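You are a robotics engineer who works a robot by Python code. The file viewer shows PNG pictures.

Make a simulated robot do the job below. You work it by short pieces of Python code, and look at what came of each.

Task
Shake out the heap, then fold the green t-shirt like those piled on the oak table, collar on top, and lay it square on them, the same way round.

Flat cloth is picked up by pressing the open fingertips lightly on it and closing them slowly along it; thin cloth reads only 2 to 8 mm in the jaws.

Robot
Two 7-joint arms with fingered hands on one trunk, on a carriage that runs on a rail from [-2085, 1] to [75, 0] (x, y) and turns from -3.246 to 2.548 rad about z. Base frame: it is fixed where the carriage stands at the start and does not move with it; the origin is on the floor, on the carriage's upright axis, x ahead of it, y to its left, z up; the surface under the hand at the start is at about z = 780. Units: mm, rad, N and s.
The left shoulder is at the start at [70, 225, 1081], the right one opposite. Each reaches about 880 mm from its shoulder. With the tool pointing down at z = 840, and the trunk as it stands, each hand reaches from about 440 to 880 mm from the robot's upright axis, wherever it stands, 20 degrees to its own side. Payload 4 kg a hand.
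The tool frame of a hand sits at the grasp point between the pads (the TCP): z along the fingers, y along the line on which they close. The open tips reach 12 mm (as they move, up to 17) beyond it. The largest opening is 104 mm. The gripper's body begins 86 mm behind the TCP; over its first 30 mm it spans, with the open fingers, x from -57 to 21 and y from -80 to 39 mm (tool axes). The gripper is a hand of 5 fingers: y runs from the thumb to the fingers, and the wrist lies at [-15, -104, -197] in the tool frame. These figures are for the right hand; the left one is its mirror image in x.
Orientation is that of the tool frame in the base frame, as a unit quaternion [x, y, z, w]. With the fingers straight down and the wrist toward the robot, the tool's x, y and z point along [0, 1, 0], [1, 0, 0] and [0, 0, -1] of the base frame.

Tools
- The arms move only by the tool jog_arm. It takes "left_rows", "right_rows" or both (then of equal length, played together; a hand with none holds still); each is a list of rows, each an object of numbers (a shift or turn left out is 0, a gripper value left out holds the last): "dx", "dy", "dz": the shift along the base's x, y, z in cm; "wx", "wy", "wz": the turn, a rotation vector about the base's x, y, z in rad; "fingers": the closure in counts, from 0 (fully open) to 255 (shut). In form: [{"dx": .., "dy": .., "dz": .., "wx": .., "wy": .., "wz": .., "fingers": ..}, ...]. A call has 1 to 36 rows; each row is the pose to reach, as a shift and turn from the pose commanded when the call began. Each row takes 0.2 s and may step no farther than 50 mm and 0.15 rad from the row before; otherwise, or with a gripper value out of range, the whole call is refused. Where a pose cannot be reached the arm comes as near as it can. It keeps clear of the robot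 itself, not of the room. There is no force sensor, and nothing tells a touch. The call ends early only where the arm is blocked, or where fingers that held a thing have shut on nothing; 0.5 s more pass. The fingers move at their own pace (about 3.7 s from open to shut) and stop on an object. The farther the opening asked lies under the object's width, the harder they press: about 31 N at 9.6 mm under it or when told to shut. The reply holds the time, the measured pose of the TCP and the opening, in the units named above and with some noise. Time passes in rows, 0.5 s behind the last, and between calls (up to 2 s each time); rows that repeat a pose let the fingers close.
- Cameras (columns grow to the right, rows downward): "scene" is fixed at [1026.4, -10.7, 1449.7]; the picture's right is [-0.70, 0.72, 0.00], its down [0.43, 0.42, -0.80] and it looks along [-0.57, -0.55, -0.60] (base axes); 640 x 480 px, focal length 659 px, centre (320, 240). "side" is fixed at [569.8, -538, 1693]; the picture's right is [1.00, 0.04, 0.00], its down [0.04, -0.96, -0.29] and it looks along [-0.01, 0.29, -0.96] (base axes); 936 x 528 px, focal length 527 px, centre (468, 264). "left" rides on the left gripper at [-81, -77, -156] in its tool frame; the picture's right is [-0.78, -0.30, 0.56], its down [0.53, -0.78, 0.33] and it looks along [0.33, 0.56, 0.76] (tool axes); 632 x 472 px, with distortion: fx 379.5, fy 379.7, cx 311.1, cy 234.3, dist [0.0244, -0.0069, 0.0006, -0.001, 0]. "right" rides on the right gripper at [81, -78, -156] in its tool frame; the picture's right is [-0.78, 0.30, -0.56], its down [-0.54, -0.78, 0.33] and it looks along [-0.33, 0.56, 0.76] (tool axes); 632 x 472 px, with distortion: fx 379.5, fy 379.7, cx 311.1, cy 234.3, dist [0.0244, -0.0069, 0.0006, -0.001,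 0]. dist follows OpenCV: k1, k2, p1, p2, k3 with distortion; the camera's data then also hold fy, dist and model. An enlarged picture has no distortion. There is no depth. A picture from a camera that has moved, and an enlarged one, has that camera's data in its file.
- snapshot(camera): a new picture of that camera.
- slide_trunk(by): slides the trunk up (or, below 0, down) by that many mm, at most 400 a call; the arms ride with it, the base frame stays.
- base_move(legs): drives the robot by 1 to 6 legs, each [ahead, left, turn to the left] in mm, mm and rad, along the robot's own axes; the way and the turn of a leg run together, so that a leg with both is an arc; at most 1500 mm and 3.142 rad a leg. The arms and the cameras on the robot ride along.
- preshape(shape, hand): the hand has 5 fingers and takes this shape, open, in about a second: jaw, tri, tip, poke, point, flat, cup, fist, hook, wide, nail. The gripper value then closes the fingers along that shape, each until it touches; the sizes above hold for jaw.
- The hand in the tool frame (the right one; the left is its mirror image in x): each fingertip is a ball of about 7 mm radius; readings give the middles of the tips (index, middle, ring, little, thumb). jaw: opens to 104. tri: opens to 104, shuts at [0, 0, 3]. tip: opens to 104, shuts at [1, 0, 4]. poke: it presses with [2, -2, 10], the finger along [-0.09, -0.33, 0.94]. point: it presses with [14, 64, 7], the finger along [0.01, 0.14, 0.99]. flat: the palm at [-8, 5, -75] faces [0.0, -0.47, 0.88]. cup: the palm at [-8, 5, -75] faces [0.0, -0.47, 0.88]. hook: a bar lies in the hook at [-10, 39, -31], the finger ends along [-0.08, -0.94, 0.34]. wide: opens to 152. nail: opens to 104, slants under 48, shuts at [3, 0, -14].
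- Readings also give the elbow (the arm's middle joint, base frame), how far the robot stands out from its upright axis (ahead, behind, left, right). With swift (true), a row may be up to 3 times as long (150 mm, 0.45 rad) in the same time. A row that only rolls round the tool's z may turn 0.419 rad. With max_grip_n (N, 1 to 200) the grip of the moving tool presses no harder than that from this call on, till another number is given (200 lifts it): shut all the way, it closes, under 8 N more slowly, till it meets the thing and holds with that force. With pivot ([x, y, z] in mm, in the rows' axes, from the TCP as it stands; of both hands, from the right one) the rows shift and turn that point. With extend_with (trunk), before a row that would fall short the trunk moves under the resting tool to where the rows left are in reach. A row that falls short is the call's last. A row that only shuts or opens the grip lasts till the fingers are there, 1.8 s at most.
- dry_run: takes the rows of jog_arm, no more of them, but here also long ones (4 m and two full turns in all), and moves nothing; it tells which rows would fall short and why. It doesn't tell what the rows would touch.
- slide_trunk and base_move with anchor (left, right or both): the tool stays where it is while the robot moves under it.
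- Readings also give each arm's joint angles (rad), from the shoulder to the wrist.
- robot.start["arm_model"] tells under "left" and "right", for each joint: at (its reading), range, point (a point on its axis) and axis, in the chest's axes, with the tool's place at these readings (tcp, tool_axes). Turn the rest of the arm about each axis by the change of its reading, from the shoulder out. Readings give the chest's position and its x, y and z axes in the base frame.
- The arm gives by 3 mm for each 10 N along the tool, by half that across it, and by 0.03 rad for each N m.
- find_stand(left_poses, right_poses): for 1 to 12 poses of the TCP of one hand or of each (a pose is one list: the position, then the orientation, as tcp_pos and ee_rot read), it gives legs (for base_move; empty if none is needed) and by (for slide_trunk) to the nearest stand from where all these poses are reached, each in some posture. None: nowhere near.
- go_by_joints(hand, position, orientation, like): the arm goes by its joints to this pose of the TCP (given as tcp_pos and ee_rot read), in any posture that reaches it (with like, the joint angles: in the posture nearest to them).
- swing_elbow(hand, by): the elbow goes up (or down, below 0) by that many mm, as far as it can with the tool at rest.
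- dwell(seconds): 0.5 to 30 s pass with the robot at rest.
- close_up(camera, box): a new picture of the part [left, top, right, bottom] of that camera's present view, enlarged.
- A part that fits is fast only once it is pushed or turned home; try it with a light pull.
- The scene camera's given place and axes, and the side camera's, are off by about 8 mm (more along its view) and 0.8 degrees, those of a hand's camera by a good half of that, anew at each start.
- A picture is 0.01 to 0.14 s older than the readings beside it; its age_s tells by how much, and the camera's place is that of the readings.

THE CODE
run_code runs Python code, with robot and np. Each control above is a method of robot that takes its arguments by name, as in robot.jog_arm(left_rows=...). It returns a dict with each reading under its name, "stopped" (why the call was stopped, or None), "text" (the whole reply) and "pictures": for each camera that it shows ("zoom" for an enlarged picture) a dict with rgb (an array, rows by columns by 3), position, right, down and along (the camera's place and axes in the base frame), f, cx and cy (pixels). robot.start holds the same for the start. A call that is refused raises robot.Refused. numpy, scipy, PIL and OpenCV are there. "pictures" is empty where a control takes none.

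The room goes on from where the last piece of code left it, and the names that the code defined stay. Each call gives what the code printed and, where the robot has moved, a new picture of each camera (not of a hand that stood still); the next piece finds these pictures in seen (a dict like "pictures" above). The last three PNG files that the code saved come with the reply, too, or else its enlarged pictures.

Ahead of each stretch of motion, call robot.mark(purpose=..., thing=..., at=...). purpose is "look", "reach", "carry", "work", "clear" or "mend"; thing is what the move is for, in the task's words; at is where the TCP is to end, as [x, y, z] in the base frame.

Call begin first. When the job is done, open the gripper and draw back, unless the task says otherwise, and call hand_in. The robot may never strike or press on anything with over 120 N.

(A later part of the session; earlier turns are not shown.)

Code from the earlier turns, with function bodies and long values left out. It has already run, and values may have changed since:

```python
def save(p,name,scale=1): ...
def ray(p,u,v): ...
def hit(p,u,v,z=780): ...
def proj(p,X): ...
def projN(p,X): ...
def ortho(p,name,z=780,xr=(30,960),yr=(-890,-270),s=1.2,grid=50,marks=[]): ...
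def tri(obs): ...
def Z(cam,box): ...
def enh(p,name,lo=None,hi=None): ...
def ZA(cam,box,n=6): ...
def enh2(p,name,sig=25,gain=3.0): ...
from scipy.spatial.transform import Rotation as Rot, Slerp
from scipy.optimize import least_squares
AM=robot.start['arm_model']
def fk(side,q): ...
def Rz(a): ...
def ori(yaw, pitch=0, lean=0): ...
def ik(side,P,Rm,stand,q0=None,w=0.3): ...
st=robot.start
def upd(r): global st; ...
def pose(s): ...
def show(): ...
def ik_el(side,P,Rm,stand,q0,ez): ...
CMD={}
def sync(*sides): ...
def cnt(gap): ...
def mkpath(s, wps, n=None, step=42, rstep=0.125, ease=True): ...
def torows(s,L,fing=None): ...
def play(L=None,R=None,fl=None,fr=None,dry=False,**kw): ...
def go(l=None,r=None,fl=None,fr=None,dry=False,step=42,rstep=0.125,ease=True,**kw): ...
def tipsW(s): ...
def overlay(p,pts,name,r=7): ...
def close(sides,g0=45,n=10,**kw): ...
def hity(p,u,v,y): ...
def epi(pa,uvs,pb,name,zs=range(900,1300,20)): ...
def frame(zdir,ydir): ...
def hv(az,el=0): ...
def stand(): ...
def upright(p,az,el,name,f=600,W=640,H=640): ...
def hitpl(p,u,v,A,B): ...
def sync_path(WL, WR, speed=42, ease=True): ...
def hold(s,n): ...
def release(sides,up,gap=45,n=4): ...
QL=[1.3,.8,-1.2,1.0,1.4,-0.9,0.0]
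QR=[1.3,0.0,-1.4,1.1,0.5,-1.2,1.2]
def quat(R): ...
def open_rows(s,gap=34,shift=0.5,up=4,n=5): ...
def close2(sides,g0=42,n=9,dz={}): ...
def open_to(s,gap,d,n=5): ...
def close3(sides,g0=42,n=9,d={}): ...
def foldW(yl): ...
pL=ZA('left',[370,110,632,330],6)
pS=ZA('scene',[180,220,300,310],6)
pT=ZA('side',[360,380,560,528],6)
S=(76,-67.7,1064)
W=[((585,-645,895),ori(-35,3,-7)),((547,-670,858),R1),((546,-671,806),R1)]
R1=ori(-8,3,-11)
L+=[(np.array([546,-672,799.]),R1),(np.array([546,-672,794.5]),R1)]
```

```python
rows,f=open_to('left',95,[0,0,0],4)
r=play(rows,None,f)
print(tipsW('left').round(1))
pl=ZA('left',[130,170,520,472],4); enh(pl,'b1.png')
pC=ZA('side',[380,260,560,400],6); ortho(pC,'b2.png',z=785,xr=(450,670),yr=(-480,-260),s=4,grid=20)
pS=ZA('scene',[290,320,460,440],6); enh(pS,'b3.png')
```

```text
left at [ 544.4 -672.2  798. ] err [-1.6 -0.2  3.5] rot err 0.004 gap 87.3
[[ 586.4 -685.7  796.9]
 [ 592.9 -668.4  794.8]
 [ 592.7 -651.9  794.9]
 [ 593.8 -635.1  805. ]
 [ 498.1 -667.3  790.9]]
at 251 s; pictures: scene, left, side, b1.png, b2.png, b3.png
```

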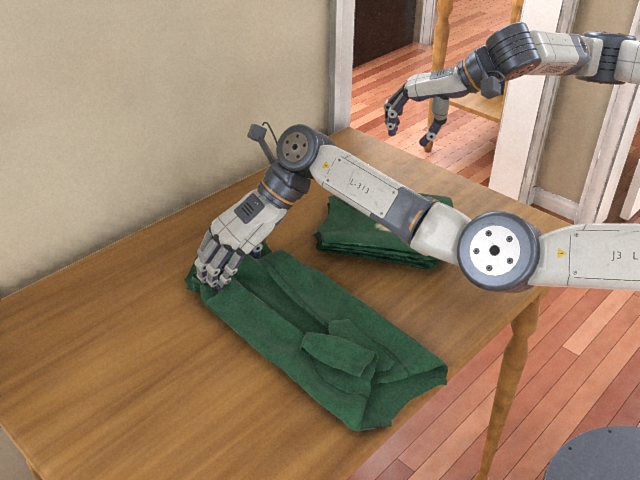

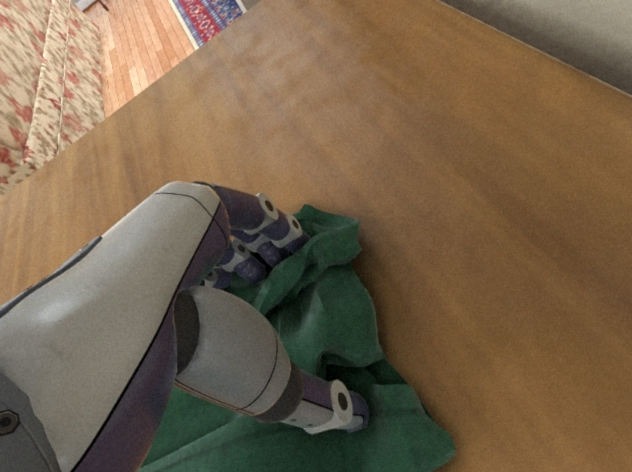

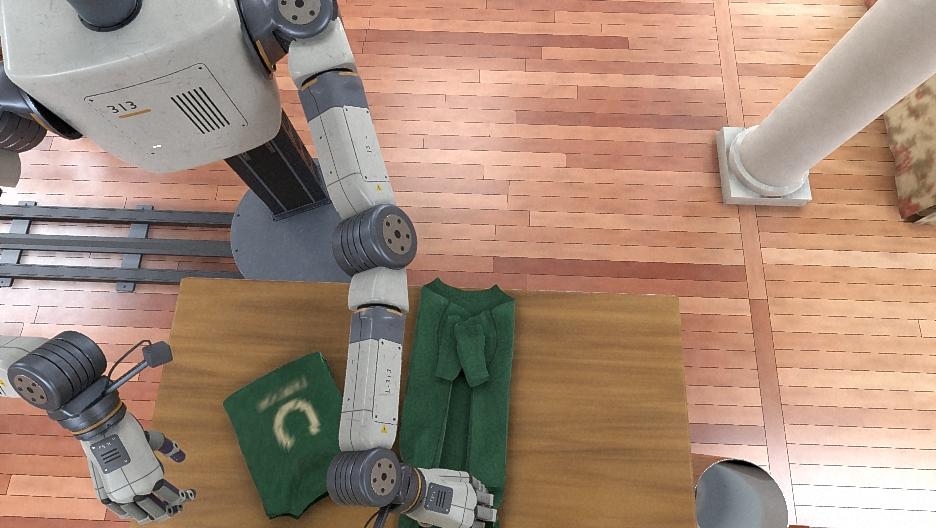

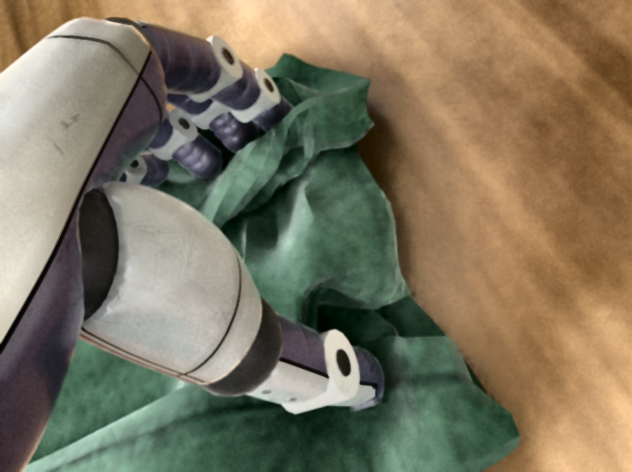

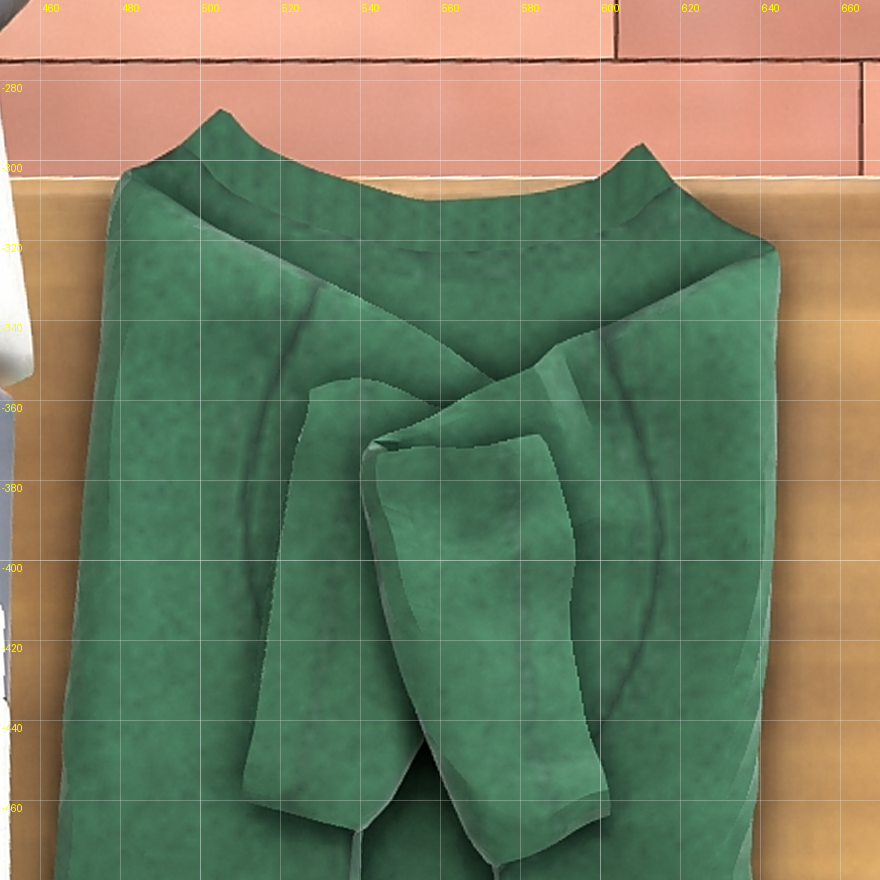

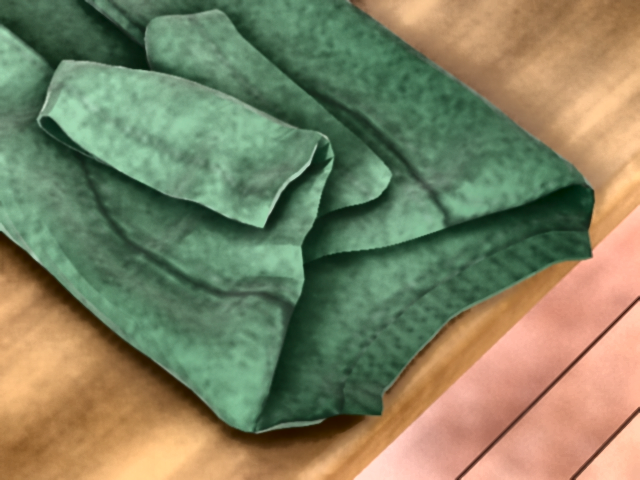

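```python
R1=CMD['left'][1]
L=[(np.array([546,-672,z]),R1) for z in (796,797,797.5,798.5,805,830,850)]
r=play(L,None,[cnt(98),cnt(100),cnt(100),cnt(100),cnt(100),cnt(100),cnt(100)])
print(tipsW('left').round(1))
pl=ZA('left',[180,150,560,472],4); enh(pl,'b1.png')
pS=ZA('scene',[170,220,300,320],6); enh(pS,'b3.png')
```

```text
left at [ 546.1 -671.9  850.6] err [0.1 0.1 0.6] rot err 0.004 gap 96.9
[[ 601.8 -686.5  851.8]
 [ 604.7 -670.   847.5]
 [ 607.3 -652.7  848.5]
 [ 606.7 -634.4  863.1]
 [ 488.5 -664.7  845.6]]
at 253 s; pictures: scene, left, side, b1.png, b3.png
```

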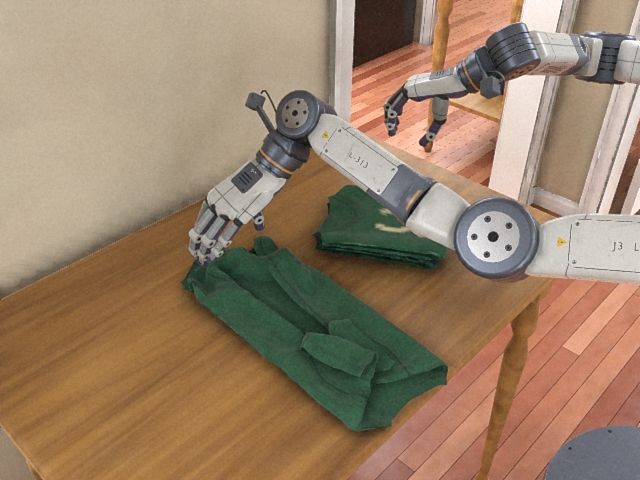

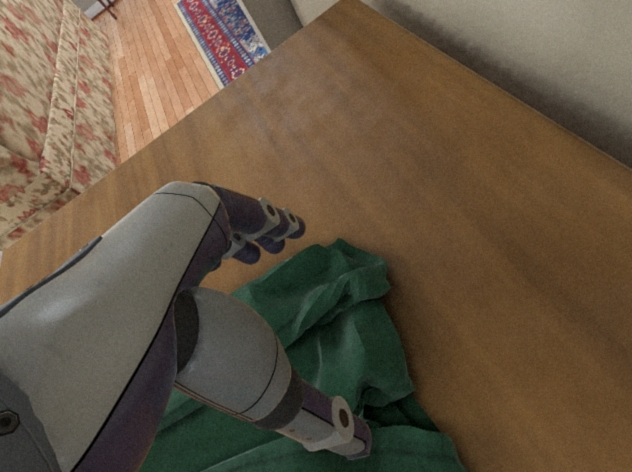

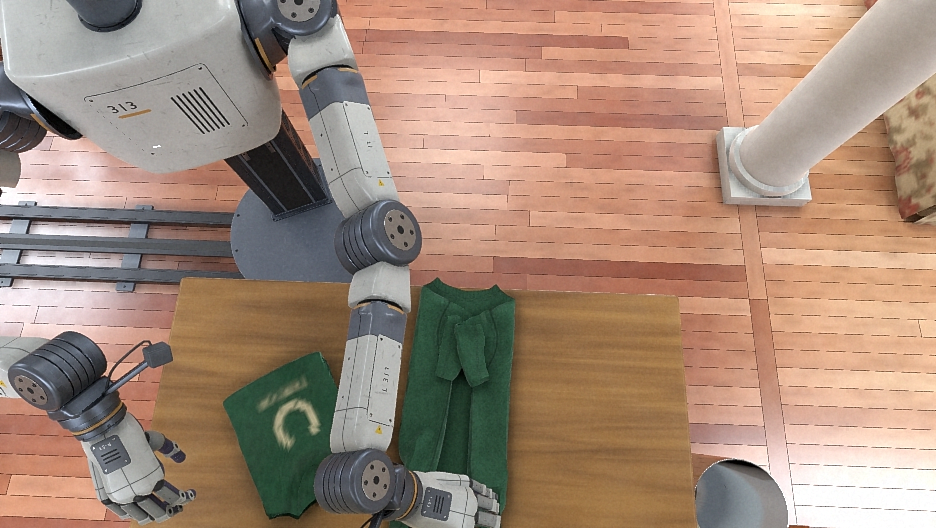

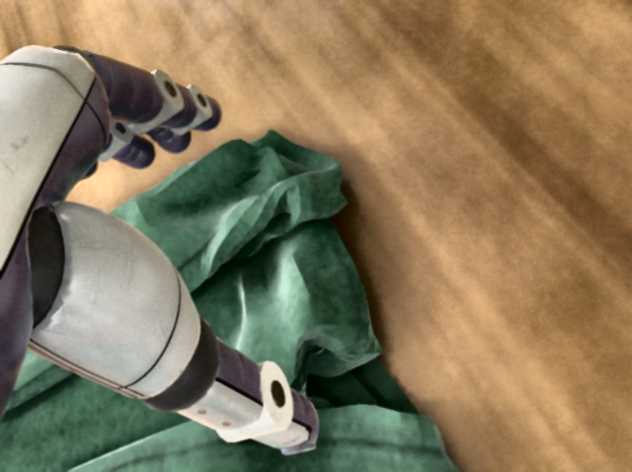

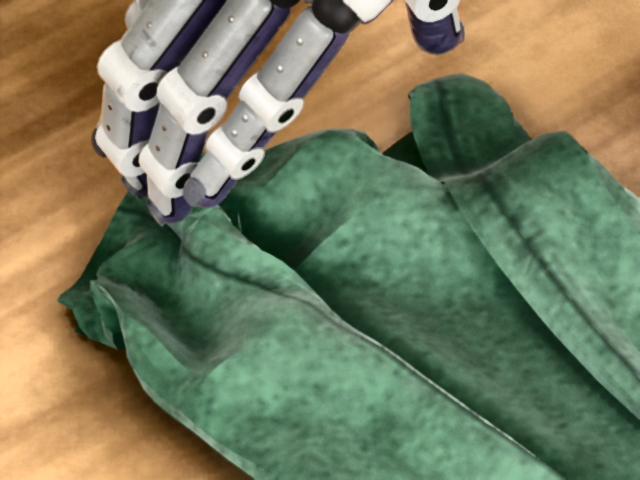

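```python
print(tri([(pl,380,352),(pS,362,132)]))
print(tri([(pl,272,130),(pS,58,298)]))
print(tri([(pl,435,420),(pS,410,92)]))
for z in (790,815):
    ortho(pl,f'b{z}.png',z=z,xr=(440,660),yr=(-760,-580),s=4,grid=20)
ortho(pS,'b3.png',z=812,xr=(440,660),yr=(-760,-580),s=4,grid=20)
print(pl['position'])
```

```text
(array([ 503.5, -688. ,  792.4]), [0.8, 0.8])
(array([ 621.1, -698.9,  783.7]), [2.4, 2.4])
(array([ 477.1, -692.6,  792.8]), [1.4, 1.4])
[ 453.8 -709.2 1014.4]
at 253 s; pictures: b790.png, b815.png, b3.png
```

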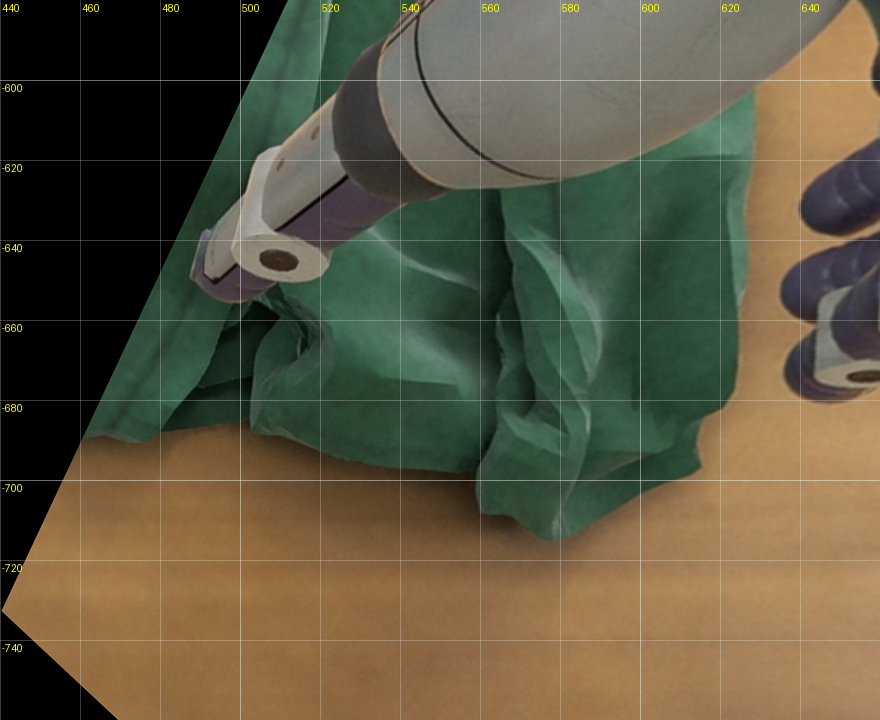

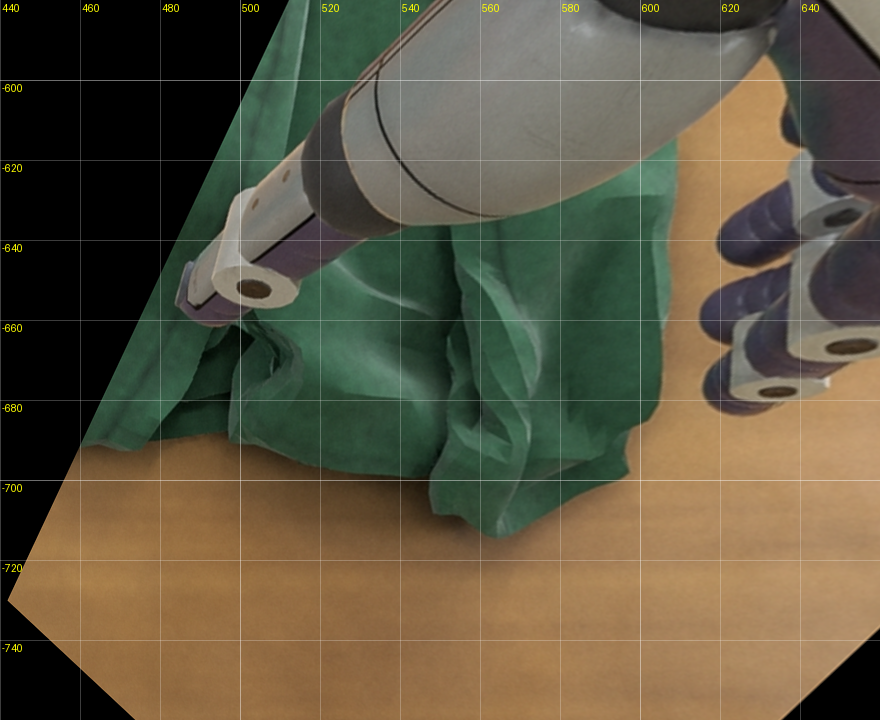

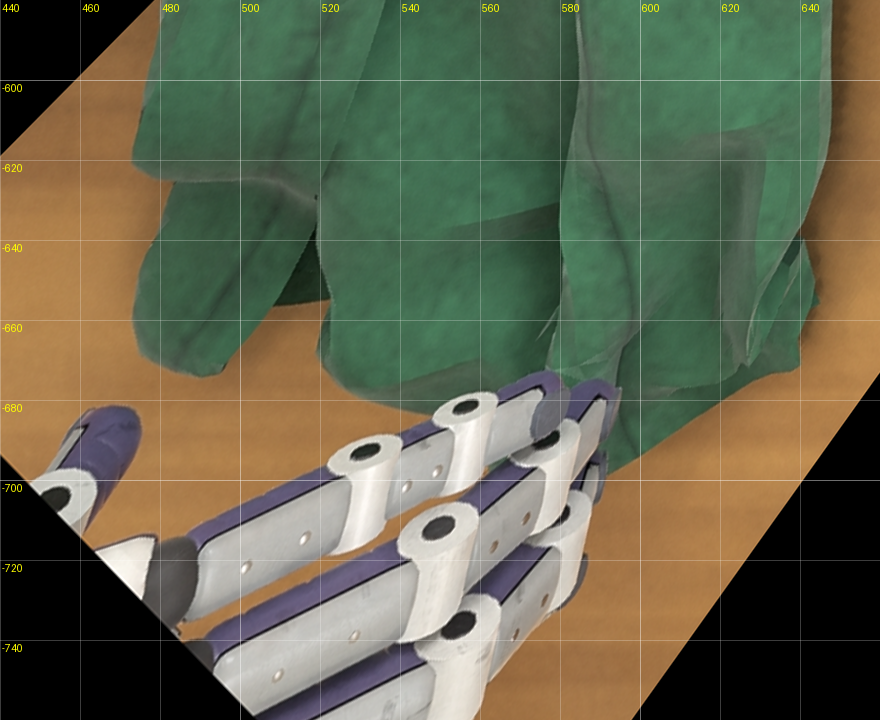

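```python
def pair(C,yaw,pitch,w=62,lamL=15,lamR=15,roll=0):
    n=np.array([-np.sin(np.radians(yaw)),np.cos(np.radians(yaw)),0]); C=np.array(C,float)
    return (C+w*n+[0,0,roll],ori(yaw,pitch,-lamL)),(C-w*n-[0,0,roll],ori(yaw,pitch,lamR))
F0=np.array([243,-472,0.]); U=np.array([np.cos(np.radians(-58)),np.sin(np.radians(-58)),0]); NN=np.array([-U[1],U[0],0])
def onpile(s,z,t=0): return F0+s*U+t*NN+[0,0,z]
_,_,pts=fk('left',np.array(QL)); print([np.round(p) for p in pts]); print(QL,QR)
keys=[((561,-312,775),-93,55),((558,-330,900),-93,40),((552,-400,1060),-90,20),((530,-470,1230),-82,10),(onpile(200,1240),-58,5),(onpile(100,1110),-58,15),(onpile(-25,1000),-58,10),(onpile(60,985),-58,-15),(onpile(140,910),-58,-30),(onpile(168,840),-58,-30)]
for S in [(76,-45,1200),(76,-55,1200),(76,-55,1120)]:
    print(S); ql,qr=QL,QR
    for C,y,p in keys:
        (pl_,Rl),(pr_,Rr)=pair(C,y,p,lamL=12,lamR=20)
        a=ik('left',pl_,Rl,S,ql); b=ik('right',pr_,Rr,S,qr); ql,qr=a[0],b[0]
        print(np.round(C),p,'L',*a,'R',*b)
```

```text
[array([ 70., 155.,   0.]), array([ 70., 225.,   0.]), array([139., 298., -19.]), array([313., 456., -60.]), array([417., 459., -61.]), array([632., 424., -51.]), array([667., 415., -93.])]
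[1.3, 0.8, -1.2, 1.0, 1.4, -0.9, 0.0] [1.3, 0.0, -1.4, 1.1, 0.5, -1.2, 1.2]
(76, -45, 1200)
[ 561 -312  775] 55 L [ 0.38  0.34 -0.18  0.92  2.17 -1.11 -1.8 ] 0.0 [458.  90. 908.] R [ 0.7  -0.35 -1.89  0.78 -0.5  -1.98  2.29] 0.0 [ 200. -252.  956.]
[ 558 -330  900] 40 L [ 0.45  0.56 -0.36  1.46  1.79 -0.85 -1.  ] 0.0 [510. 131. 945.] R [ 0.63 -0.15 -1.33  1.46 -0.85 -1.98  1.74] 0.0 [ 158. -301.  934.]
[ 552 -400 1060] 20 L [ 1.    0.49 -0.57  1.46  1.32 -1.18 -0.2 ] 0.0 [ 579.   30. 1049.] R [ 0.74 -0.22 -0.76  1.79 -0.68 -1.98  1.19] 0.0 [ 193. -311.  967.]
[ 530 -470 1230] 10 L [ 1.51  0.24 -0.68  1.1   1.21 -1.46  0.09] 0.0 [ 569.  -77. 1197.] R [ 1.1  -0.37 -0.2   1.72 -0.57 -1.98  0.67] 15.0 [ 262. -324. 1075.]
[ 349. -642. 1240.] 5 L [ 1.83 -0.27 -1.13  0.69  1.09 -1.32  0.8 ] 0.0 [ 426. -187. 1291.] R [ 1.5  -0.24  0.79  1.55 -0.58 -1.98 -0.4 ] 0.0 [ 249. -398. 1191.]
[ 296. -557. 1110.] 15 L [ 1.5   0.04 -1.3   1.63  0.68 -1.41  1.34] 0.0 [ 520. -135. 1181.] R [ 0.94 -0.37  0.7   2.23 -0.22 -1.98 -0.47] 10.7 [ 235. -320. 1023.]
[ 230. -451. 1000.] 10 L [ 1.31  0.11 -1.46  2.02  0.53 -1.59  1.61] 0.0 [ 529. -111. 1113.] R [ 0.23  0.11  0.47  2.48  0.55 -1.98  0.23] 23.6 [  -1. -308.  876.]
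[ 275. -523.  985.] -15 L [ 1.3  -0.03 -1.24  1.4   0.97 -1.51  1.18] 0.0 [ 496. -144. 1116.] R [ 0.46  0.53  0.09  2.04  0.78 -1.98  0.68] 0.0 [ -51. -434.  946.]
[ 317. -591.  910.] -30 L [ 1.44 -0.37 -1.57  0.42  1.55 -1.26  0.67] 4.0 [ 401. -208. 1159.] R [ 0.66  0.47 -0.06  1.46  0.72 -1.88  0.53] 0.0 [  -1. -459.  972.]
[ 332. -614.  840.] -30 L [ 1.31 -0.37 -1.57  0.36  1.47 -1.09  0.63] 28.0 [ 396. -203. 1121.] R [ 0.65  0.44 -0.1   1.24  0.68 -1.68  0.42] 0.0 [  10. -453.  967.]
(76, -55, 1200)
[ 561 -312  775] 55 L [ 0.78  0.91 -1.64  1.08  0.73  1.01  0.56] 0.0 [ 600.   89. 1038.] R [ 0.48 -0.37 -1.57  0.82 -1.05 -1.71  2.11] 19.2 [ 130. -222.  925.]
[ 558 -330  900] 40 L [ 1.22  1.18 -1.79  1.59  0.53  0.46  0.9 ] 0.0 [ 631.  134. 1145.] R [ 0.59 -0.31 -1.37  1.32 -0.89 -1.84  1.73] 0.0 [ 137. -264.  939.]
[ 552 -400 1060] 20 L [ 2.22  0.84 -2.54  1.63 -0.06  0.31  2.14] 0.0 [ 615.   52. 1329.] R [ 0.84 -0.31 -0.92  1.64 -0.52 -1.94  1.32] 0.0 [ 169. -320.  996.]
[ 530 -470 1230] 10 L [ 2.45  0.49 -2.54  1.31 -0.34  0.66  2.89] 0.0 [ 541.  -12. 1426.] R [ 1.2  -0.37 -0.4   1.53 -0.29 -1.98  0.91] 7.7 [ 211. -357. 1104.]
[ 349. -642. 1240.] 5 L [ 2.39  0.06 -2.54  1.26  0.13  0.3   2.97] 95.2 [ 448. -123. 1437.] R [ 1.31  0.07  0.09  1.4   0.27 -1.94  0.24] 0.0 [ 102. -473. 1130.]
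[ 296. -557. 1110.] 15 L [ 2.58 -0.17 -2.54  1.79  1.2  -0.41  2.28] 0.0 [ 353. -125. 1473.] R [ 0.73  0.02  0.15  2.09  0.3  -1.91  0.2 ] 0.0 [  62. -391.  960.]
[ 230. -451. 1000.] 10 L [ 2.42 -0.16 -2.37  2.15  0.85 -0.79  2.72] 0.0 [ 378. -155. 1442.] R [ 0.26 -0.04  0.21  2.48  0.34 -1.91  0.16] 0.0 [  -0. -267.  876.]
[ 275. -523.  985.] -15 L [ 2.08  0.07 -2.24  1.59  1.75 -0.73  1.49] 0.0 [ 480. -173. 1355.] R [ 0.62  0.33 -0.09  1.91  0.66 -1.98  0.6 ] 0.0 [ -41. -414.  948.]
[ 317. -591.  910.] -30 L [ 1.65 -0.06 -2.07  0.83  2.02 -1.05  0.86] 0.0 [ 462. -227. 1216.] R [ 0.81  0.26 -0.19  1.28  0.62 -1.84  0.45] 0.0 [   7. -442.  988.]
[ 332. -614.  840.] -30 L [ 1.41 -0.25 -2.05  0.33  2.04 -1.09  0.59] 0.0 [ 401. -248. 1140.] R [ 0.83  0.23 -0.22  1.02  0.59 -1.63  0.35] 0.0 [  19. -440.  989.]
(76, -55, 1120)
[ 561 -312  775] 55 L [ 0.11  0.56 -0.01  1.38  2.23 -0.93 -1.56] 0.0 [477. 133. 835.] R [ 0.57 -0.37 -1.57  1.01 -1.01 -1.85  1.91] 3.6 [ 145. -243.  860.]
[ 558 -330  900] 40 L [ 0.29  0.89 -0.2   1.73  1.88 -0.73 -0.77] 0.0 [561. 154. 917.] R [ 0.71 -0.34 -1.33  1.46 -0.84 -1.95  1.57] 0.0 [ 158. -282.  884.]
[ 552 -400 1060] 20 L [ 1.06  0.77 -0.5   1.6   1.42 -1.26 -0.04] 0.0 [ 619.   16. 1013.] R [ 0.96 -0.37 -0.81  1.65 -0.52 -1.98  1.19] 10.9 [ 195. -323.  952.]
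[ 530 -470 1230] 10 L [ 1.66  0.44 -0.68  1.12  1.27 -1.59  0.16] 0.0 [ 588. -105. 1163.] R [ 1.44 -0.37 -0.34  1.36 -0.2  -1.98  0.91] 18.8 [ 218. -369. 1097.]
[ 349. -642. 1240.] 5 L [ 1.88 -0.12 -0.92  0.73  0.93 -1.53  0.76] 0.0 [ 434. -220. 1235.] R [ 1.59 -0.15  0.44  1.2  -0.2  -1.98 -0.02] 0.0 [ 161. -437. 1144.]
[ 296. -557. 1110.] 15 L [ 1.5   0.16 -1.04  1.71  0.69 -1.67  1.23] 0.0 [ 525. -184. 1105.] R [ 1.03 -0.37  0.41  2.05 -0.18 -1.98 -0.22] 20.9 [ 189. -352.  970.]
[ 230. -451. 1000.] 10 L [ 1.29  0.2  -1.16  2.15  0.62 -1.88  1.53] 0.0 [ 528. -167. 1034.] R [ 0.53  0.42  0.01  2.48  0.71 -1.98  0.73] 0.0 [ -83. -408.  862.]
[ 275. -523.  985.] -15 L [ 1.3   0.11 -0.99  1.57  0.94 -1.79  1.21] 0.0 [ 507. -187. 1040.] R [ 0.86  0.53 -0.28  1.89  0.96 -1.98  0.84] 0.0 [ -70. -477.  942.]
[ 317. -591.  910.] -30 L [ 1.33 -0.07 -0.98  0.87  1.01 -1.64  0.85] 0.0 [ 456. -223. 1051.] R [ 0.99  0.41 -0.41  1.31  0.9  -1.88  0.64] 0.0 [ -18. -484.  963.]
[ 332. -614.  840.] -30 L [ 1.31 -0.17 -1.01  0.57  0.98 -1.45  0.69] 0.0 [ 425. -236. 1043.] R [ 0.96  0.38 -0.45  1.12  0.85 -1.7   0.52] 0.0 [  -8. -476.  951.]
at 253 s; pictures: none, as the robot has not moved
```

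```python
def ikm(side,P,Rm,stand,q0):
    # posture with the best distance from joint limits
    bx,th,cz=stand; Rb=Rz(np.radians(th)); o=np.array([bx,0,cz])
    Pl=Rb.T@(np.array(P,float)-o); Rl=Rb.T@Rm
    lo,hi=np.array(AM[side]['range']).T; q0=np.clip(np.array(q0,float),lo+1e-3,hi-1e-3)
    def f(q):
        p,R,pts=fk(side,q); mg=np.minimum(q-lo,hi-q)
        return np.r_[p-Pl,200*Rot.from_matrix(R@Rl.T).as_rotvec(),6*np.maximum(0,0.45-mg)**2*4,0.15*(q-q0)]
    s=least_squares(f,q0,bounds=(lo,hi),max_nfev=60); p,R,pts=fk(side,s.x)
    mg=np.minimum(s.x-lo,hi-s.x)
    return s.x.round(2),round(float(np.linalg.norm(s.fun[:6])),1),round(float(mg.min()),2),(Rb@pts[3]+o).round(0)
def pair2(C,yaw,pitch,w=62,lam=(15,15),toe=(0,0),roll=0):
    n=np.array([-np.sin(np.radians(yaw)),np.cos(np.radians(yaw)),0]); C=np.array(C,float)
    return (C+w*n+[0,0,roll],ori(yaw-toe[0],pitch,-lam[0])),(C-w*n-[0,0,roll],ori(yaw+toe[1],pitch,lam[1]))
def camd(a,b):
    cl=a[0]+a[1]@np.array([-81,-77,-156]); cr=b[0]+b[1]@np.array([81,-78,-156])
    n=(a[0]-b[0]); n/=np.linalg.norm(n); return round(float((cl-cr)@n)),round(float(np.linalg.norm(cl-cr)))
keysA=[((561,-312,775),-93,55,(0,0),(8,32)),((565,-325,900),-90,45,(4,6),(4,26)),((575,-380,1060),-80,25,(12,14),(0,12)),((581,-424,1200),-60,12,(16,18),(0,0)),((581,-424,1250),-40,10,(16,18),(0,0))]
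for S in [(75,-35,1150),(75,-42,1150),(75,-42,1220),(0,-38,1150)]:
    print(S); ql,qr=[0.6,0.6,-0.6,1.3,1.8,-1.0,-1.0],QR
    for C,y,p,lam,toe in keysA:
        A,B=pair2(C,y,p,lam=lam,toe=toe)
        a=ikm('left',*A,S,ql); b=ikm('right',*B,S,qr); ql,qr=a[0],b[0]
        print(np.round(C),p,camd(A,B),'L',*a,'R',*b)
keysB=[(onpile(200,1240),5),(onpile(100,1110),15),(onpile(-20,1010),10),(onpile(60,990),-10),(onpile(140,915),-25),(onpile(168,840),-28)]
for S in [(75,-64,1150),(75,-64,1220),(75,-70,1220),(30,-63,1200)]:
    print(S); ql,qr=[1.6,0.2,-1.0,1.0,0.9,-1.4,0.6],[1.6,0.2,-1.0,1.0,0.9,-1.4,0.6]
    for C,p in keysB:
        A,B=pair2(C,-58,p,lam=(17,17))
        a=ikm('left',*A,S,ql); b=ikm('right',*B,S,qr); ql,qr=a[0],b[0]
        print(np.round(C),p,camd(A,B),'L',*a,'R',*b)
```

```text
[ 0.5   0.28 -0.4   1.01  2.14 -0.99 -1.78] 0.0 0.68 [453. 115. 870.] R [ 0.31  0.02 -1.17  1.45 -1.31 -1.6   1.59] 0.0 0.41 [ 100. -279.  828.]
[ 565 -325  900] 45 (83, 84) L [ 0.61  0.46 -0.53  1.46  1.76 -0.75 -1.01] 0.0 0.86 [500. 150. 907.] R [ 0.35  0.   -0.98  1.87 -1.1  -1.6   1.17] 0.0 0.4 [ 117. -285.  835.]
[ 575 -380 1060] 25 (67, 67) L [ 1.12  0.39 -0.68  1.45  1.27 -1.08 -0.06] 0.0 0.79 [ 570.   73. 1024.] R [ 0.7  -0.21 -0.51  2.   -0.67 -1.84  0.7 ] 0.2 0.16 [ 235. -288.  908.]
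[ 581 -424 1200] 12 (60, 60) L [ 1.54  0.22 -0.76  1.21  1.1  -1.4   0.43] 0.0 0.6 [ 571.    3. 1153.] R [ 1.2  -0.28 -0.04  1.71 -0.39 -2.01  0.43] 0.5 0.0 [ 313. -324. 1050.]
[ 581 -424 1250] 10 (60, 60) L [ 1.68  0.22 -0.86  1.28  0.96 -1.57  0.85] 0.0 0.43 [ 567.    2. 1201.] R [ 1.68  0.5  -0.89  1.48  1.04 -1.6   0.96] 0.0 0.4 [ 165. -520. 1197.]
(75, -42, 1150)
[ 561 -312  775] 55 (90, 91) L [ 0.36  0.37 -0.25  1.15  2.12 -0.98 -1.74] 0.0 0.74 [454. 119. 859.] R [ 0.41 -0.04 -1.33  1.36 -1.21 -1.62  1.63] 0.0 0.36 [ 104. -283.  842.]
[ 565 -325  900] 45 (83, 84) L [ 0.47  0.57 -0.37  1.57  1.74 -0.75 -0.97] 0.0 0.94 [506. 152. 899.] R [ 0.47 -0.04 -1.13  1.78 -1.01 -1.63  1.23] 0.0 0.36 [ 117. -297.  851.]
[ 575 -380 1060] 25 (67, 67) L [ 1.01  0.53 -0.54  1.58  1.23 -1.13 -0.01] 0.0 0.87 [ 581.   65. 1006.] R [ 0.78 -0.21 -0.65  1.9  -0.55 -1.85  0.84] 0.2 0.16 [ 213. -315.  927.]
[ 581 -424 1200] 12 (60, 60) L [ 1.46  0.36 -0.65  1.35  1.04 -1.5   0.47] 0.0 0.5 [ 590.  -15. 1131.] R [ 1.79  0.4  -1.24  1.59  0.95 -1.6   1.47] 0.0 0.4 [ 132. -507. 1228.]
[ 581 -424 1250] 10 (60, 60) L [ 1.71  0.43 -0.94  1.42  1.04 -1.58  0.94] 0.0 0.42 [ 593.    5. 1207.] R [ 1.8   0.39 -1.1   1.35  1.17 -1.43  0.97] 0.0 0.57 [ 131. -506. 1233.]
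(75, -42, 1220)
[ 561 -312  775] 55 (90, 91) L [ 0.43  0.29 -0.25  0.83  2.19 -1.1  -1.99] 0.0 0.68 [453.  86. 930.] R [ 0.44 -0.09 -1.45  1.08 -1.14 -1.63  1.88] 0.0 0.31 [ 120. -274.  917.]
[ 565 -325  900] 45 (83, 84) L [ 0.41  0.5  -0.37  1.43  1.85 -0.75 -1.23] 0.0 0.9 [485. 145. 951.] R [ 0.44  0.01 -1.21  1.63 -1.01 -1.59  1.44] 0.0 0.41 [ 101. -304.  916.]
[ 575 -380 1060] 25 (67, 67) L [ 0.89  0.55 -0.58  1.58  1.22 -1.   -0.08] 0.0 0.93 [ 569.   86. 1047.] R [ 0.65 -0.12 -0.73  1.9  -0.55 -1.74  0.97] 0.1 0.26 [ 172. -318.  961.]
[ 581 -424 1200] 12 (60, 60) L [ 1.3   0.41 -0.66  1.47  1.   -1.42  0.48] 0.0 0.59 [ 590.    5. 1151.] R [ 1.52  0.38 -1.09  1.7   0.72 -1.66  1.45] 0.1 0.34 [ 142. -512. 1214.]
[ 581 -424 1250] 10 (60, 60) L [ 1.51  0.44 -0.85  1.57  0.91 -1.58  0.96] 0.0 0.43 [ 599.    9. 1213.] R [ 1.56  0.4  -0.95  1.5   0.98 -1.47  0.98] 0.0 0.54 [ 136. -515. 1229.]
(0, -38, 1150)
[ 561 -312  775] 55 (90, 91) L [ 0.7   0.27 -0.27  0.6   2.12 -1.2  -1.9 ] 0.0 0.57 [425.  61. 911.] R [ 0.63 -0.15 -1.43  1.08 -0.98 -1.67  1.77] 0.0 0.25 [ 115. -287.  881.]
[ 565 -325  900] 45 (83, 84) L [ 0.7   0.45 -0.42  1.19  1.87 -0.91 -1.19] 0.0 0.86 [450. 114. 926.] R [ 0.66 -0.08 -1.15  1.54 -0.86 -1.66  1.37] 0.0 0.32 [ 114. -316.  889.]
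[ 575 -380 1060] 25 (67, 67) L [ 1.18  0.44 -0.64  1.2   1.4  -1.09 -0.3 ] 0.0 0.84 [ 509.   57. 1046.] R [ 0.94 -0.15 -0.69  1.65 -0.43 -1.8   1.02] 0.1 0.21 [ 176. -341.  965.]
[ 581 -424 1200] 12 (60, 60) L [ 1.6   0.28 -0.76  0.95  1.18 -1.34  0.21] 0.0 0.67 [ 503.   -5. 1173.] R [ 1.6   0.2  -0.95  1.35  0.63 -1.69  1.26] 0.1 0.32 [ 149. -469. 1172.]
[ 581 -424 1250] 10 (60, 60) L [ 1.69  0.28 -0.83  1.09  0.97 -1.49  0.66] 0.0 0.52 [ 501.   -3. 1204.] R [ 1.68  0.19 -0.81  1.09  0.86 -1.52  0.8 ] 0.0 0.49 [ 149. -464. 1202.]
(75, -64, 1150)
[ 349. -642. 1240.] 5 (60, 60) L [ 1.75  0.22 -0.97  1.14  0.99 -1.58  0.97] 0.0 0.43 [ 503. -234. 1222.] R [ 1.69  0.32 -0.83  1.08  1.09 -1.54  0.61] 0.0 0.47 [ -39. -493. 1203.]
[ 296. -557. 1110.] 15 (60, 60) L [ 1.49  0.47 -1.13  1.92  0.76 -1.58  1.43] 0.0 0.43 [ 567. -184. 1134.] R [ 1.28  0.68 -0.83  1.93  0.93 -1.4   0.97] 0.0 0.59 [-163. -489. 1084.]
[ 232. -455. 1010.] 10 (60, 60) L [ 1.61  0.53 -1.52  2.29  0.77 -1.59  1.93] 0.1 0.22 [ 579. -170. 1162.] R [ 1.04  0.92 -0.87  2.36  0.87 -1.39  1.21] 0.1 0.16 [-246. -451. 1050.]
[ 275. -523.  990.] -10 (60, 60) L [ 1.53  0.52 -1.4   1.84  1.14 -1.4   1.55] 0.0 0.6 [ 578. -171. 1141.] R [ 1.18  0.68 -0.92  1.83  1.14 -1.52  0.98] 0.0 0.49 [-163. -482. 1056.]
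[ 317. -591.  915.] -25 (60, 60) L [ 1.41  0.36 -1.38  1.28  1.32 -1.34  1.16] 0.0 0.67 [ 540. -209. 1102.] R [ 1.22  0.41 -0.99  1.2   1.19 -1.52  0.69] 0.0 0.49 [ -73. -487. 1052.]
[ 332. -614.  840.] -28 (60, 60) L [ 1.32  0.26 -1.39  1.    1.34 -1.24  0.99] 0.0 0.66 [ 511. -226. 1070.] R [ 1.19  0.28 -1.02  0.89  1.17 -1.4   0.53] 0.0 0.61 [ -31. -476. 1037.]
(75, -64, 1220)
[ 349. -642. 1240.] 5 (60, 60) L [ 1.57  0.25 -0.93  1.31  0.87 -1.56  1.02] 0.0 0.44 [ 517. -233. 1232.] R [ 1.54  0.39 -0.85  1.25  1.06 -1.47  0.67] 0.0 0.54 [ -61. -500. 1224.]
[ 296. -557. 1110.] 15 (60, 60) L [ 1.24  0.45 -1.06  1.97  0.55 -1.57  1.38] 0.0 0.44 [ 558. -177. 1128.] R [ 1.12  0.72 -0.87  1.98  0.82 -1.28  0.99] 0.0 0.54 [-182. -475. 1117.]
[ 232. -455. 1010.] 10 (60, 60) L [ 1.36  0.53 -1.53  2.29  0.52 -1.59  1.89] 0.1 0.23 [ 577. -164. 1156.] R [ 0.85  0.94 -0.94  2.35  0.66 -1.25  1.22] 0.1 0.16 [-261. -429. 1088.]
[ 275. -523.  990.] -10 (60, 60) L [ 1.34  0.52 -1.38  1.84  0.96 -1.37  1.54] 0.0 0.64 [ 575. -165. 1153.] R [ 1.03  0.69 -0.94  1.83  1.03 -1.4   0.96] 0.0 0.6 [-173. -467. 1089.]
[ 317. -591.  915.] -25 (60, 60) L [ 1.26  0.34 -1.32  1.24  1.19 -1.27  1.12] 0.0 0.73 [ 530. -204. 1123.] R [ 1.11  0.4  -0.99  1.16  1.13 -1.41  0.65] 0.0 0.59 [ -73. -474. 1087.]
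[ 332. -614.  840.] -28 (60, 60) L [ 1.18  0.2  -1.32  0.89  1.23 -1.16  0.91] 0.0 0.6 [ 490. -225. 1097.] R [ 1.11  0.23 -1.01  0.75  1.13 -1.28  0.44] 0.0 0.63 [ -17. -462. 1080.]
(75, -70, 1220)
[ 349. -642. 1240.] 5 (60, 60) L [ 1.59  0.44 -0.99  1.43  0.94 -1.58  1.1 ] 0.0 0.43 [ 539. -241. 1238.] R [ 1.57  0.23 -0.87  1.12  1.06 -1.42  0.61] 0.0 0.59 [ -58. -479. 1234.]
[ 296. -557. 1110.] 15 (60, 60) L [ 1.29  0.62 -1.11  2.06  0.6  -1.57  1.48] 0.0 0.44 [ 578. -188. 1149.] R [ 1.16  0.57 -0.92  1.88  0.81 -1.27  0.94] 0.0 0.63 [-178. -460. 1114.]
[ 232. -455. 1010.] 10 (60, 60) L [ 1.45  0.65 -1.64  2.37  0.54 -1.59  2.01] 0.1 0.15 [ 584. -188. 1185.] R [ 0.89  0.78 -0.97  2.27  0.67 -1.27  1.14] 0.0 0.25 [-256. -413. 1070.]
[ 275. -523.  990.] -10 (60, 60) L [ 1.43  0.68 -1.49  1.94  1.   -1.31  1.64] 0.0 0.57 [ 590. -179. 1182.] R [ 1.06  0.52 -0.97  1.73  1.   -1.42  0.9 ] 0.0 0.59 [-167. -450. 1083.]
[ 317. -591.  915.] -25 (60, 60) L [ 1.31  0.52 -1.44  1.37  1.27 -1.21  1.22] 0.0 0.8 [ 554. -214. 1144.] R [ 1.15  0.22 -1.    1.    1.1  -1.41  0.57] 0.0 0.6 [ -59. -454. 1093.]
[ 332. -614.  840.] -28 (60, 60) L [ 1.22  0.4  -1.44  1.06  1.31 -1.11  1.02] 0.0 0.8 [ 521. -233. 1111.] R [ 1.21  0.01 -1.14  0.46  1.24 -1.21  0.31] 0.0 0.41 [  11. -440. 1108.]
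(30, -63, 1200)
[ 349. -642. 1240.] 5 (60, 60) L [ 1.62  0.27 -0.91  1.19  0.91 -1.53  0.9 ] 0.0 0.48 [ 479. -221. 1227.] R [ 1.61  0.29 -0.87  1.1   1.03 -1.46  0.66] 0.0 0.55 [ -61. -495. 1227.]
[ 296. -557. 1110.] 15 (60, 60) L [ 1.25  0.5  -0.98  1.93  0.62 -1.52  1.26] 0.0 0.49 [ 528. -155. 1113.] R [ 1.2   0.61 -0.9   1.89  0.79 -1.34  1.01] 0.0 0.62 [-177. -490. 1107.]
[ 232. -455. 1010.] 10 (60, 60) L [ 1.19  0.62 -1.27  2.29  0.53 -1.58  1.64] 0.1 0.23 [ 547. -118. 1098.] R [ 0.94  0.79 -0.95  2.29  0.66 -1.37  1.24] 0.1 0.23 [-250. -455. 1061.]
[ 275. -523.  990.] -10 (60, 60) L [ 1.21  0.54 -1.14  1.8   0.94 -1.47  1.34] 0.0 0.54 [ 532. -143. 1101.] R [ 1.08  0.57 -0.93  1.75  0.99 -1.47  0.98] 0.0 0.54 [-170. -479. 1072.]
[ 317. -591.  915.] -25 (60, 60) L [ 1.2   0.33 -1.12  1.17  1.11 -1.39  0.97] 0.0 0.62 [ 484. -193. 1089.] R [ 1.16  0.29 -0.96  1.05  1.08 -1.44  0.65] 0.0 0.57 [ -72. -476. 1079.]
[ 332. -614.  840.] -28 (60, 60) L [ 1.16  0.19 -1.13  0.8   1.13 -1.25  0.76] 0.0 0.59 [ 444. -219. 1074.] R [ 1.17  0.11 -0.97  0.59  1.09 -1.29  0.42] 0.0 0.51 [ -13. -457. 1079.]
at 253 s; pictures: none, as the robot has not moved
```

```python
robot.mark(purpose='reach',thing='green t-shirt (both shoulders)',at=[561,-300,790])
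upd(robot.slide_trunk(by=1220-st['chest position'][2]))
upd(robot.base_move(legs=[[0,0,np.radians(-42)-st['robot x, y, heading'][2]]])); sync()
show()
def tcp_for(ref,R,g): return np.array(ref,float)-R@np.array([0,g/2+7.5,3.7])
RLp=ori(-97,55); RRp=ori(-65,55)
gL,gR=84,72
WL=[((715,-375,975),ori(-45,10,-5)),((648,-335,895),ori(-88,36)),(tcp_for((625,-341,815),RLp,gL),RLp)]
WR=[((455,-420,990),ori(-48,25)),((482,-325,885),ori(-60,45)),(tcp_for((497,-328,815),RRp,gR),RRp)]
print(WL[-1][0],WR[-1][0],camd(WL[-1],WR[-1]))
Lp,Rp=sync_path(WL,WR,42); print(len(Lp),min(camd(a,b)[1] for a,b in zip(Lp,Rp)))
play(Lp,Rp,cnt(gL),cnt(gR),dry=True)
```

```text
t 256.8
left_tcp_pos [786.6, -408.6, 1006.2]
left_ee_rot [0.593, 0.799, -0.034, 0.094]
left_finger_gap 96.9
left_joint angles [1.288, 0.017, -0.721, 0.641, 0.038, -1.496, 1.454]
left_elbow [518.0, -110.0, 1140.0]
right_tcp_pos [422.4, -522.5, 1055.8]
right_ee_rot [0.886, 0.445, 0.056, 0.116]
right_finger_gap 39.9
right_joint angles [1.19, 0.775, -1.103, 1.993, 0.635, -1.356, 1.0]
right_elbow [0.0, -542.0, 1134.0]
robot x, y, heading [74.9, -3.1, -0.74]
chest position [74.7, -0.5, 1220.2]
[ 628.82948772 -309.81132534  776.57420662] [ 485.1745335  -302.64020526  781.48911889] (85, 86)
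21 86
every row is in reach
left fingertips at the last pose, as now bent (base frame): [[619.0, -344.0, 821.0], [636.0, -346.0, 821.0], [653.0, -346.0, 824.0], [670.0, -332.0, 833.0], [633.0, -278.0, 728.0]]
right fingertips at the last pose, as now bent (base frame): [[499.0, -317.0, 802.0], [484.0, -324.0, 802.0], [468.0, -329.0, 805.0], [450.0, -327.0, 813.0], [480.0, -289.0, 756.0]]
at 257 s; pictures: scene, right, left, side
```

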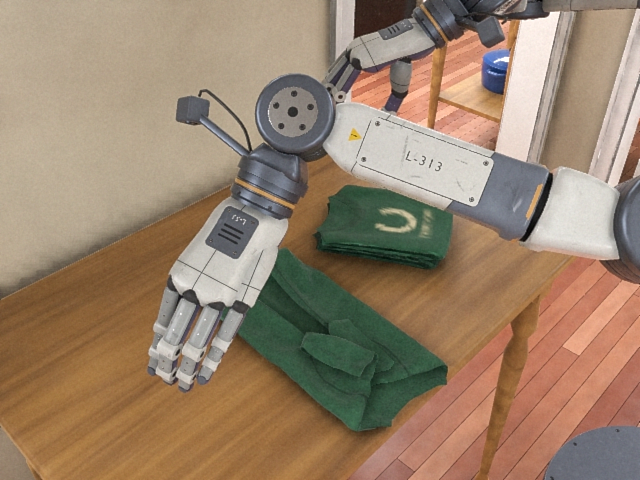

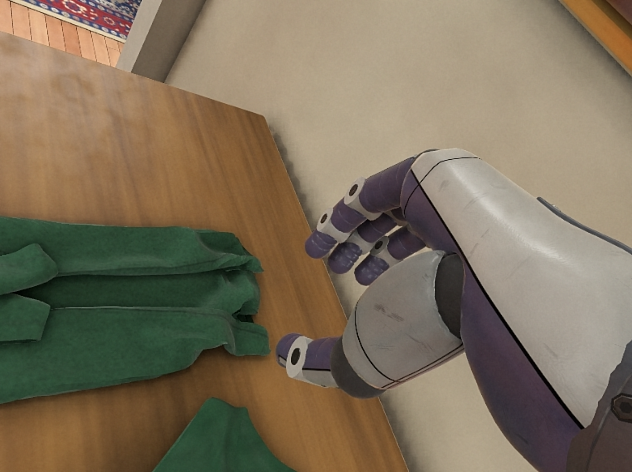

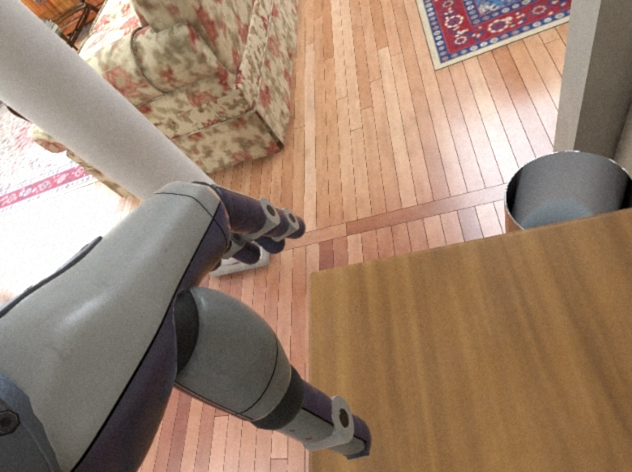

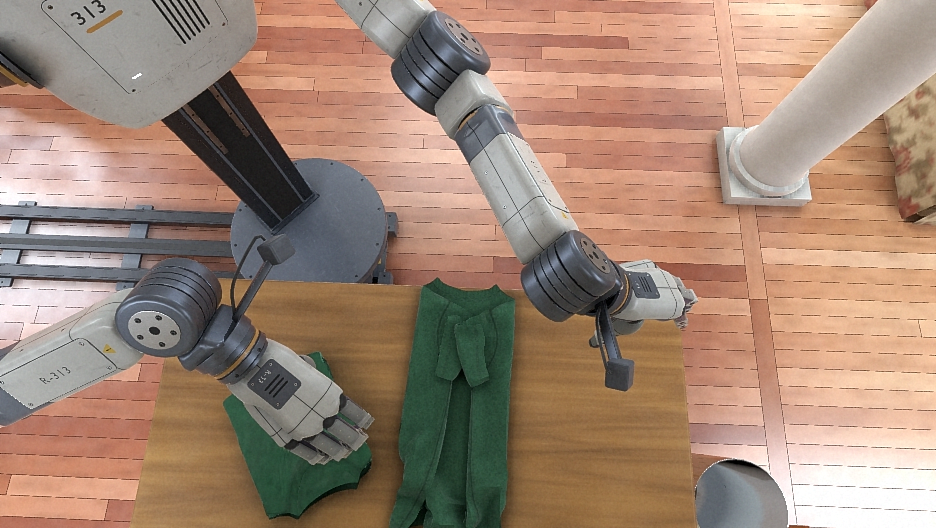

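```python
r=play(Lp,Rp,cnt(gL),cnt(gR)); show()
print(tipsW('left').round(1)); print(tipsW('right').round(1))
```

```text
left at [ 629.  -309.4  776.1] err [ 0.2  0.4 -0.5] rot err 0.004 gap 82.8
right at [ 485.6 -301.6  781.6] err [0.4 1.  0.1] rot err 0.005 gap 74.1
t 261.5
left_tcp_pos [629.0, -309.4, 776.1]
left_ee_rot [0.884, -0.055, -0.029, 0.462]
left_finger_gap 82.8
left_joint angles [0.37, 0.323, -0.267, 0.911, 2.257, -1.005, -1.997]
left_elbow [448.0, 103.0, 925.0]
right_tcp_pos [485.6, -301.6, 781.6]
right_ee_rot [0.867, 0.192, 0.101, 0.449]
right_finger_gap 74.1
right_joint angles [0.496, -0.115, -1.56, 1.089, -1.014, -1.775, 1.89]
right_elbow [133.0, -278.0, 926.0]
robot x, y, heading [74.9, -3.1, -0.74]
chest position [75.3, 0.2, 1220.6]
[[ 618.7 -339.2  814. ]
 [ 636.1 -341.6  814.9]
 [ 653.1 -341.8  817. ]
 [ 669.4 -331.3  825.6]
 [ 632.3 -284.1  732.9]]
[[ 502.7 -324.4  814.7]
 [ 487.4 -331.6  813.9]
 [ 470.  -336.1  816.6]
 [ 452.6 -332.6  824.5]
 [ 476.1 -281.1  743.9]]
at 262 s; pictures: scene, right, left, side
```

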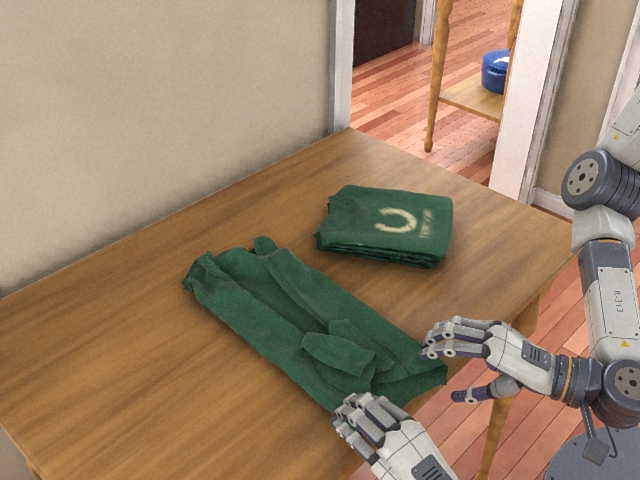

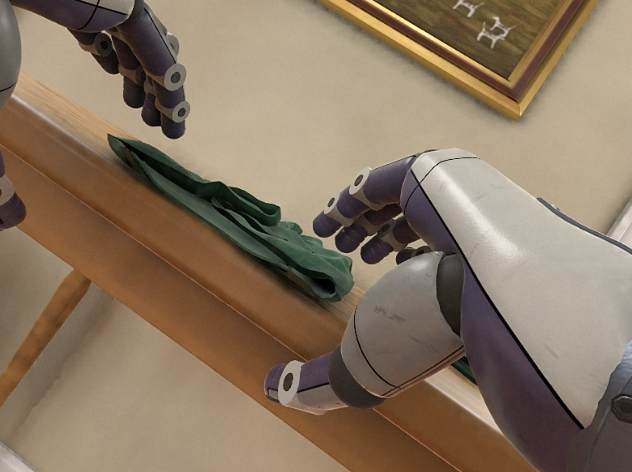

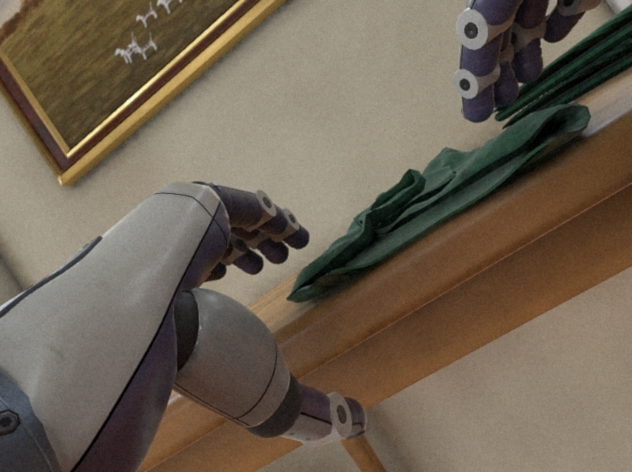

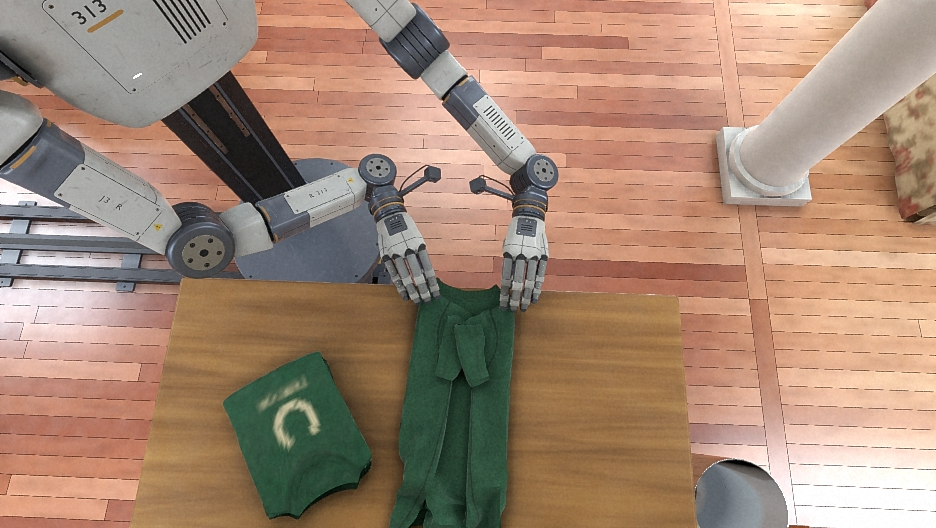

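```python
pC=ZA('side',[380,250,570,350],6)
T=list(tipsW('left'))+list(tipsW('right'))
ortho(pC,'b1.png',z=815,xr=(430,700),yr=(-380,-250),s=4,grid=20,marks=[t for t in T])
ortho(pC,'b2.png',z=783,xr=(430,700),yr=(-380,-250),s=4,grid=20,marks=[t for t in T])
pS=ZA('scene',[310,300,520,460],4); enh(pS,'b3.png')
```

```text
at 262 s; pictures: b1.png, b2.png, b3.png
```

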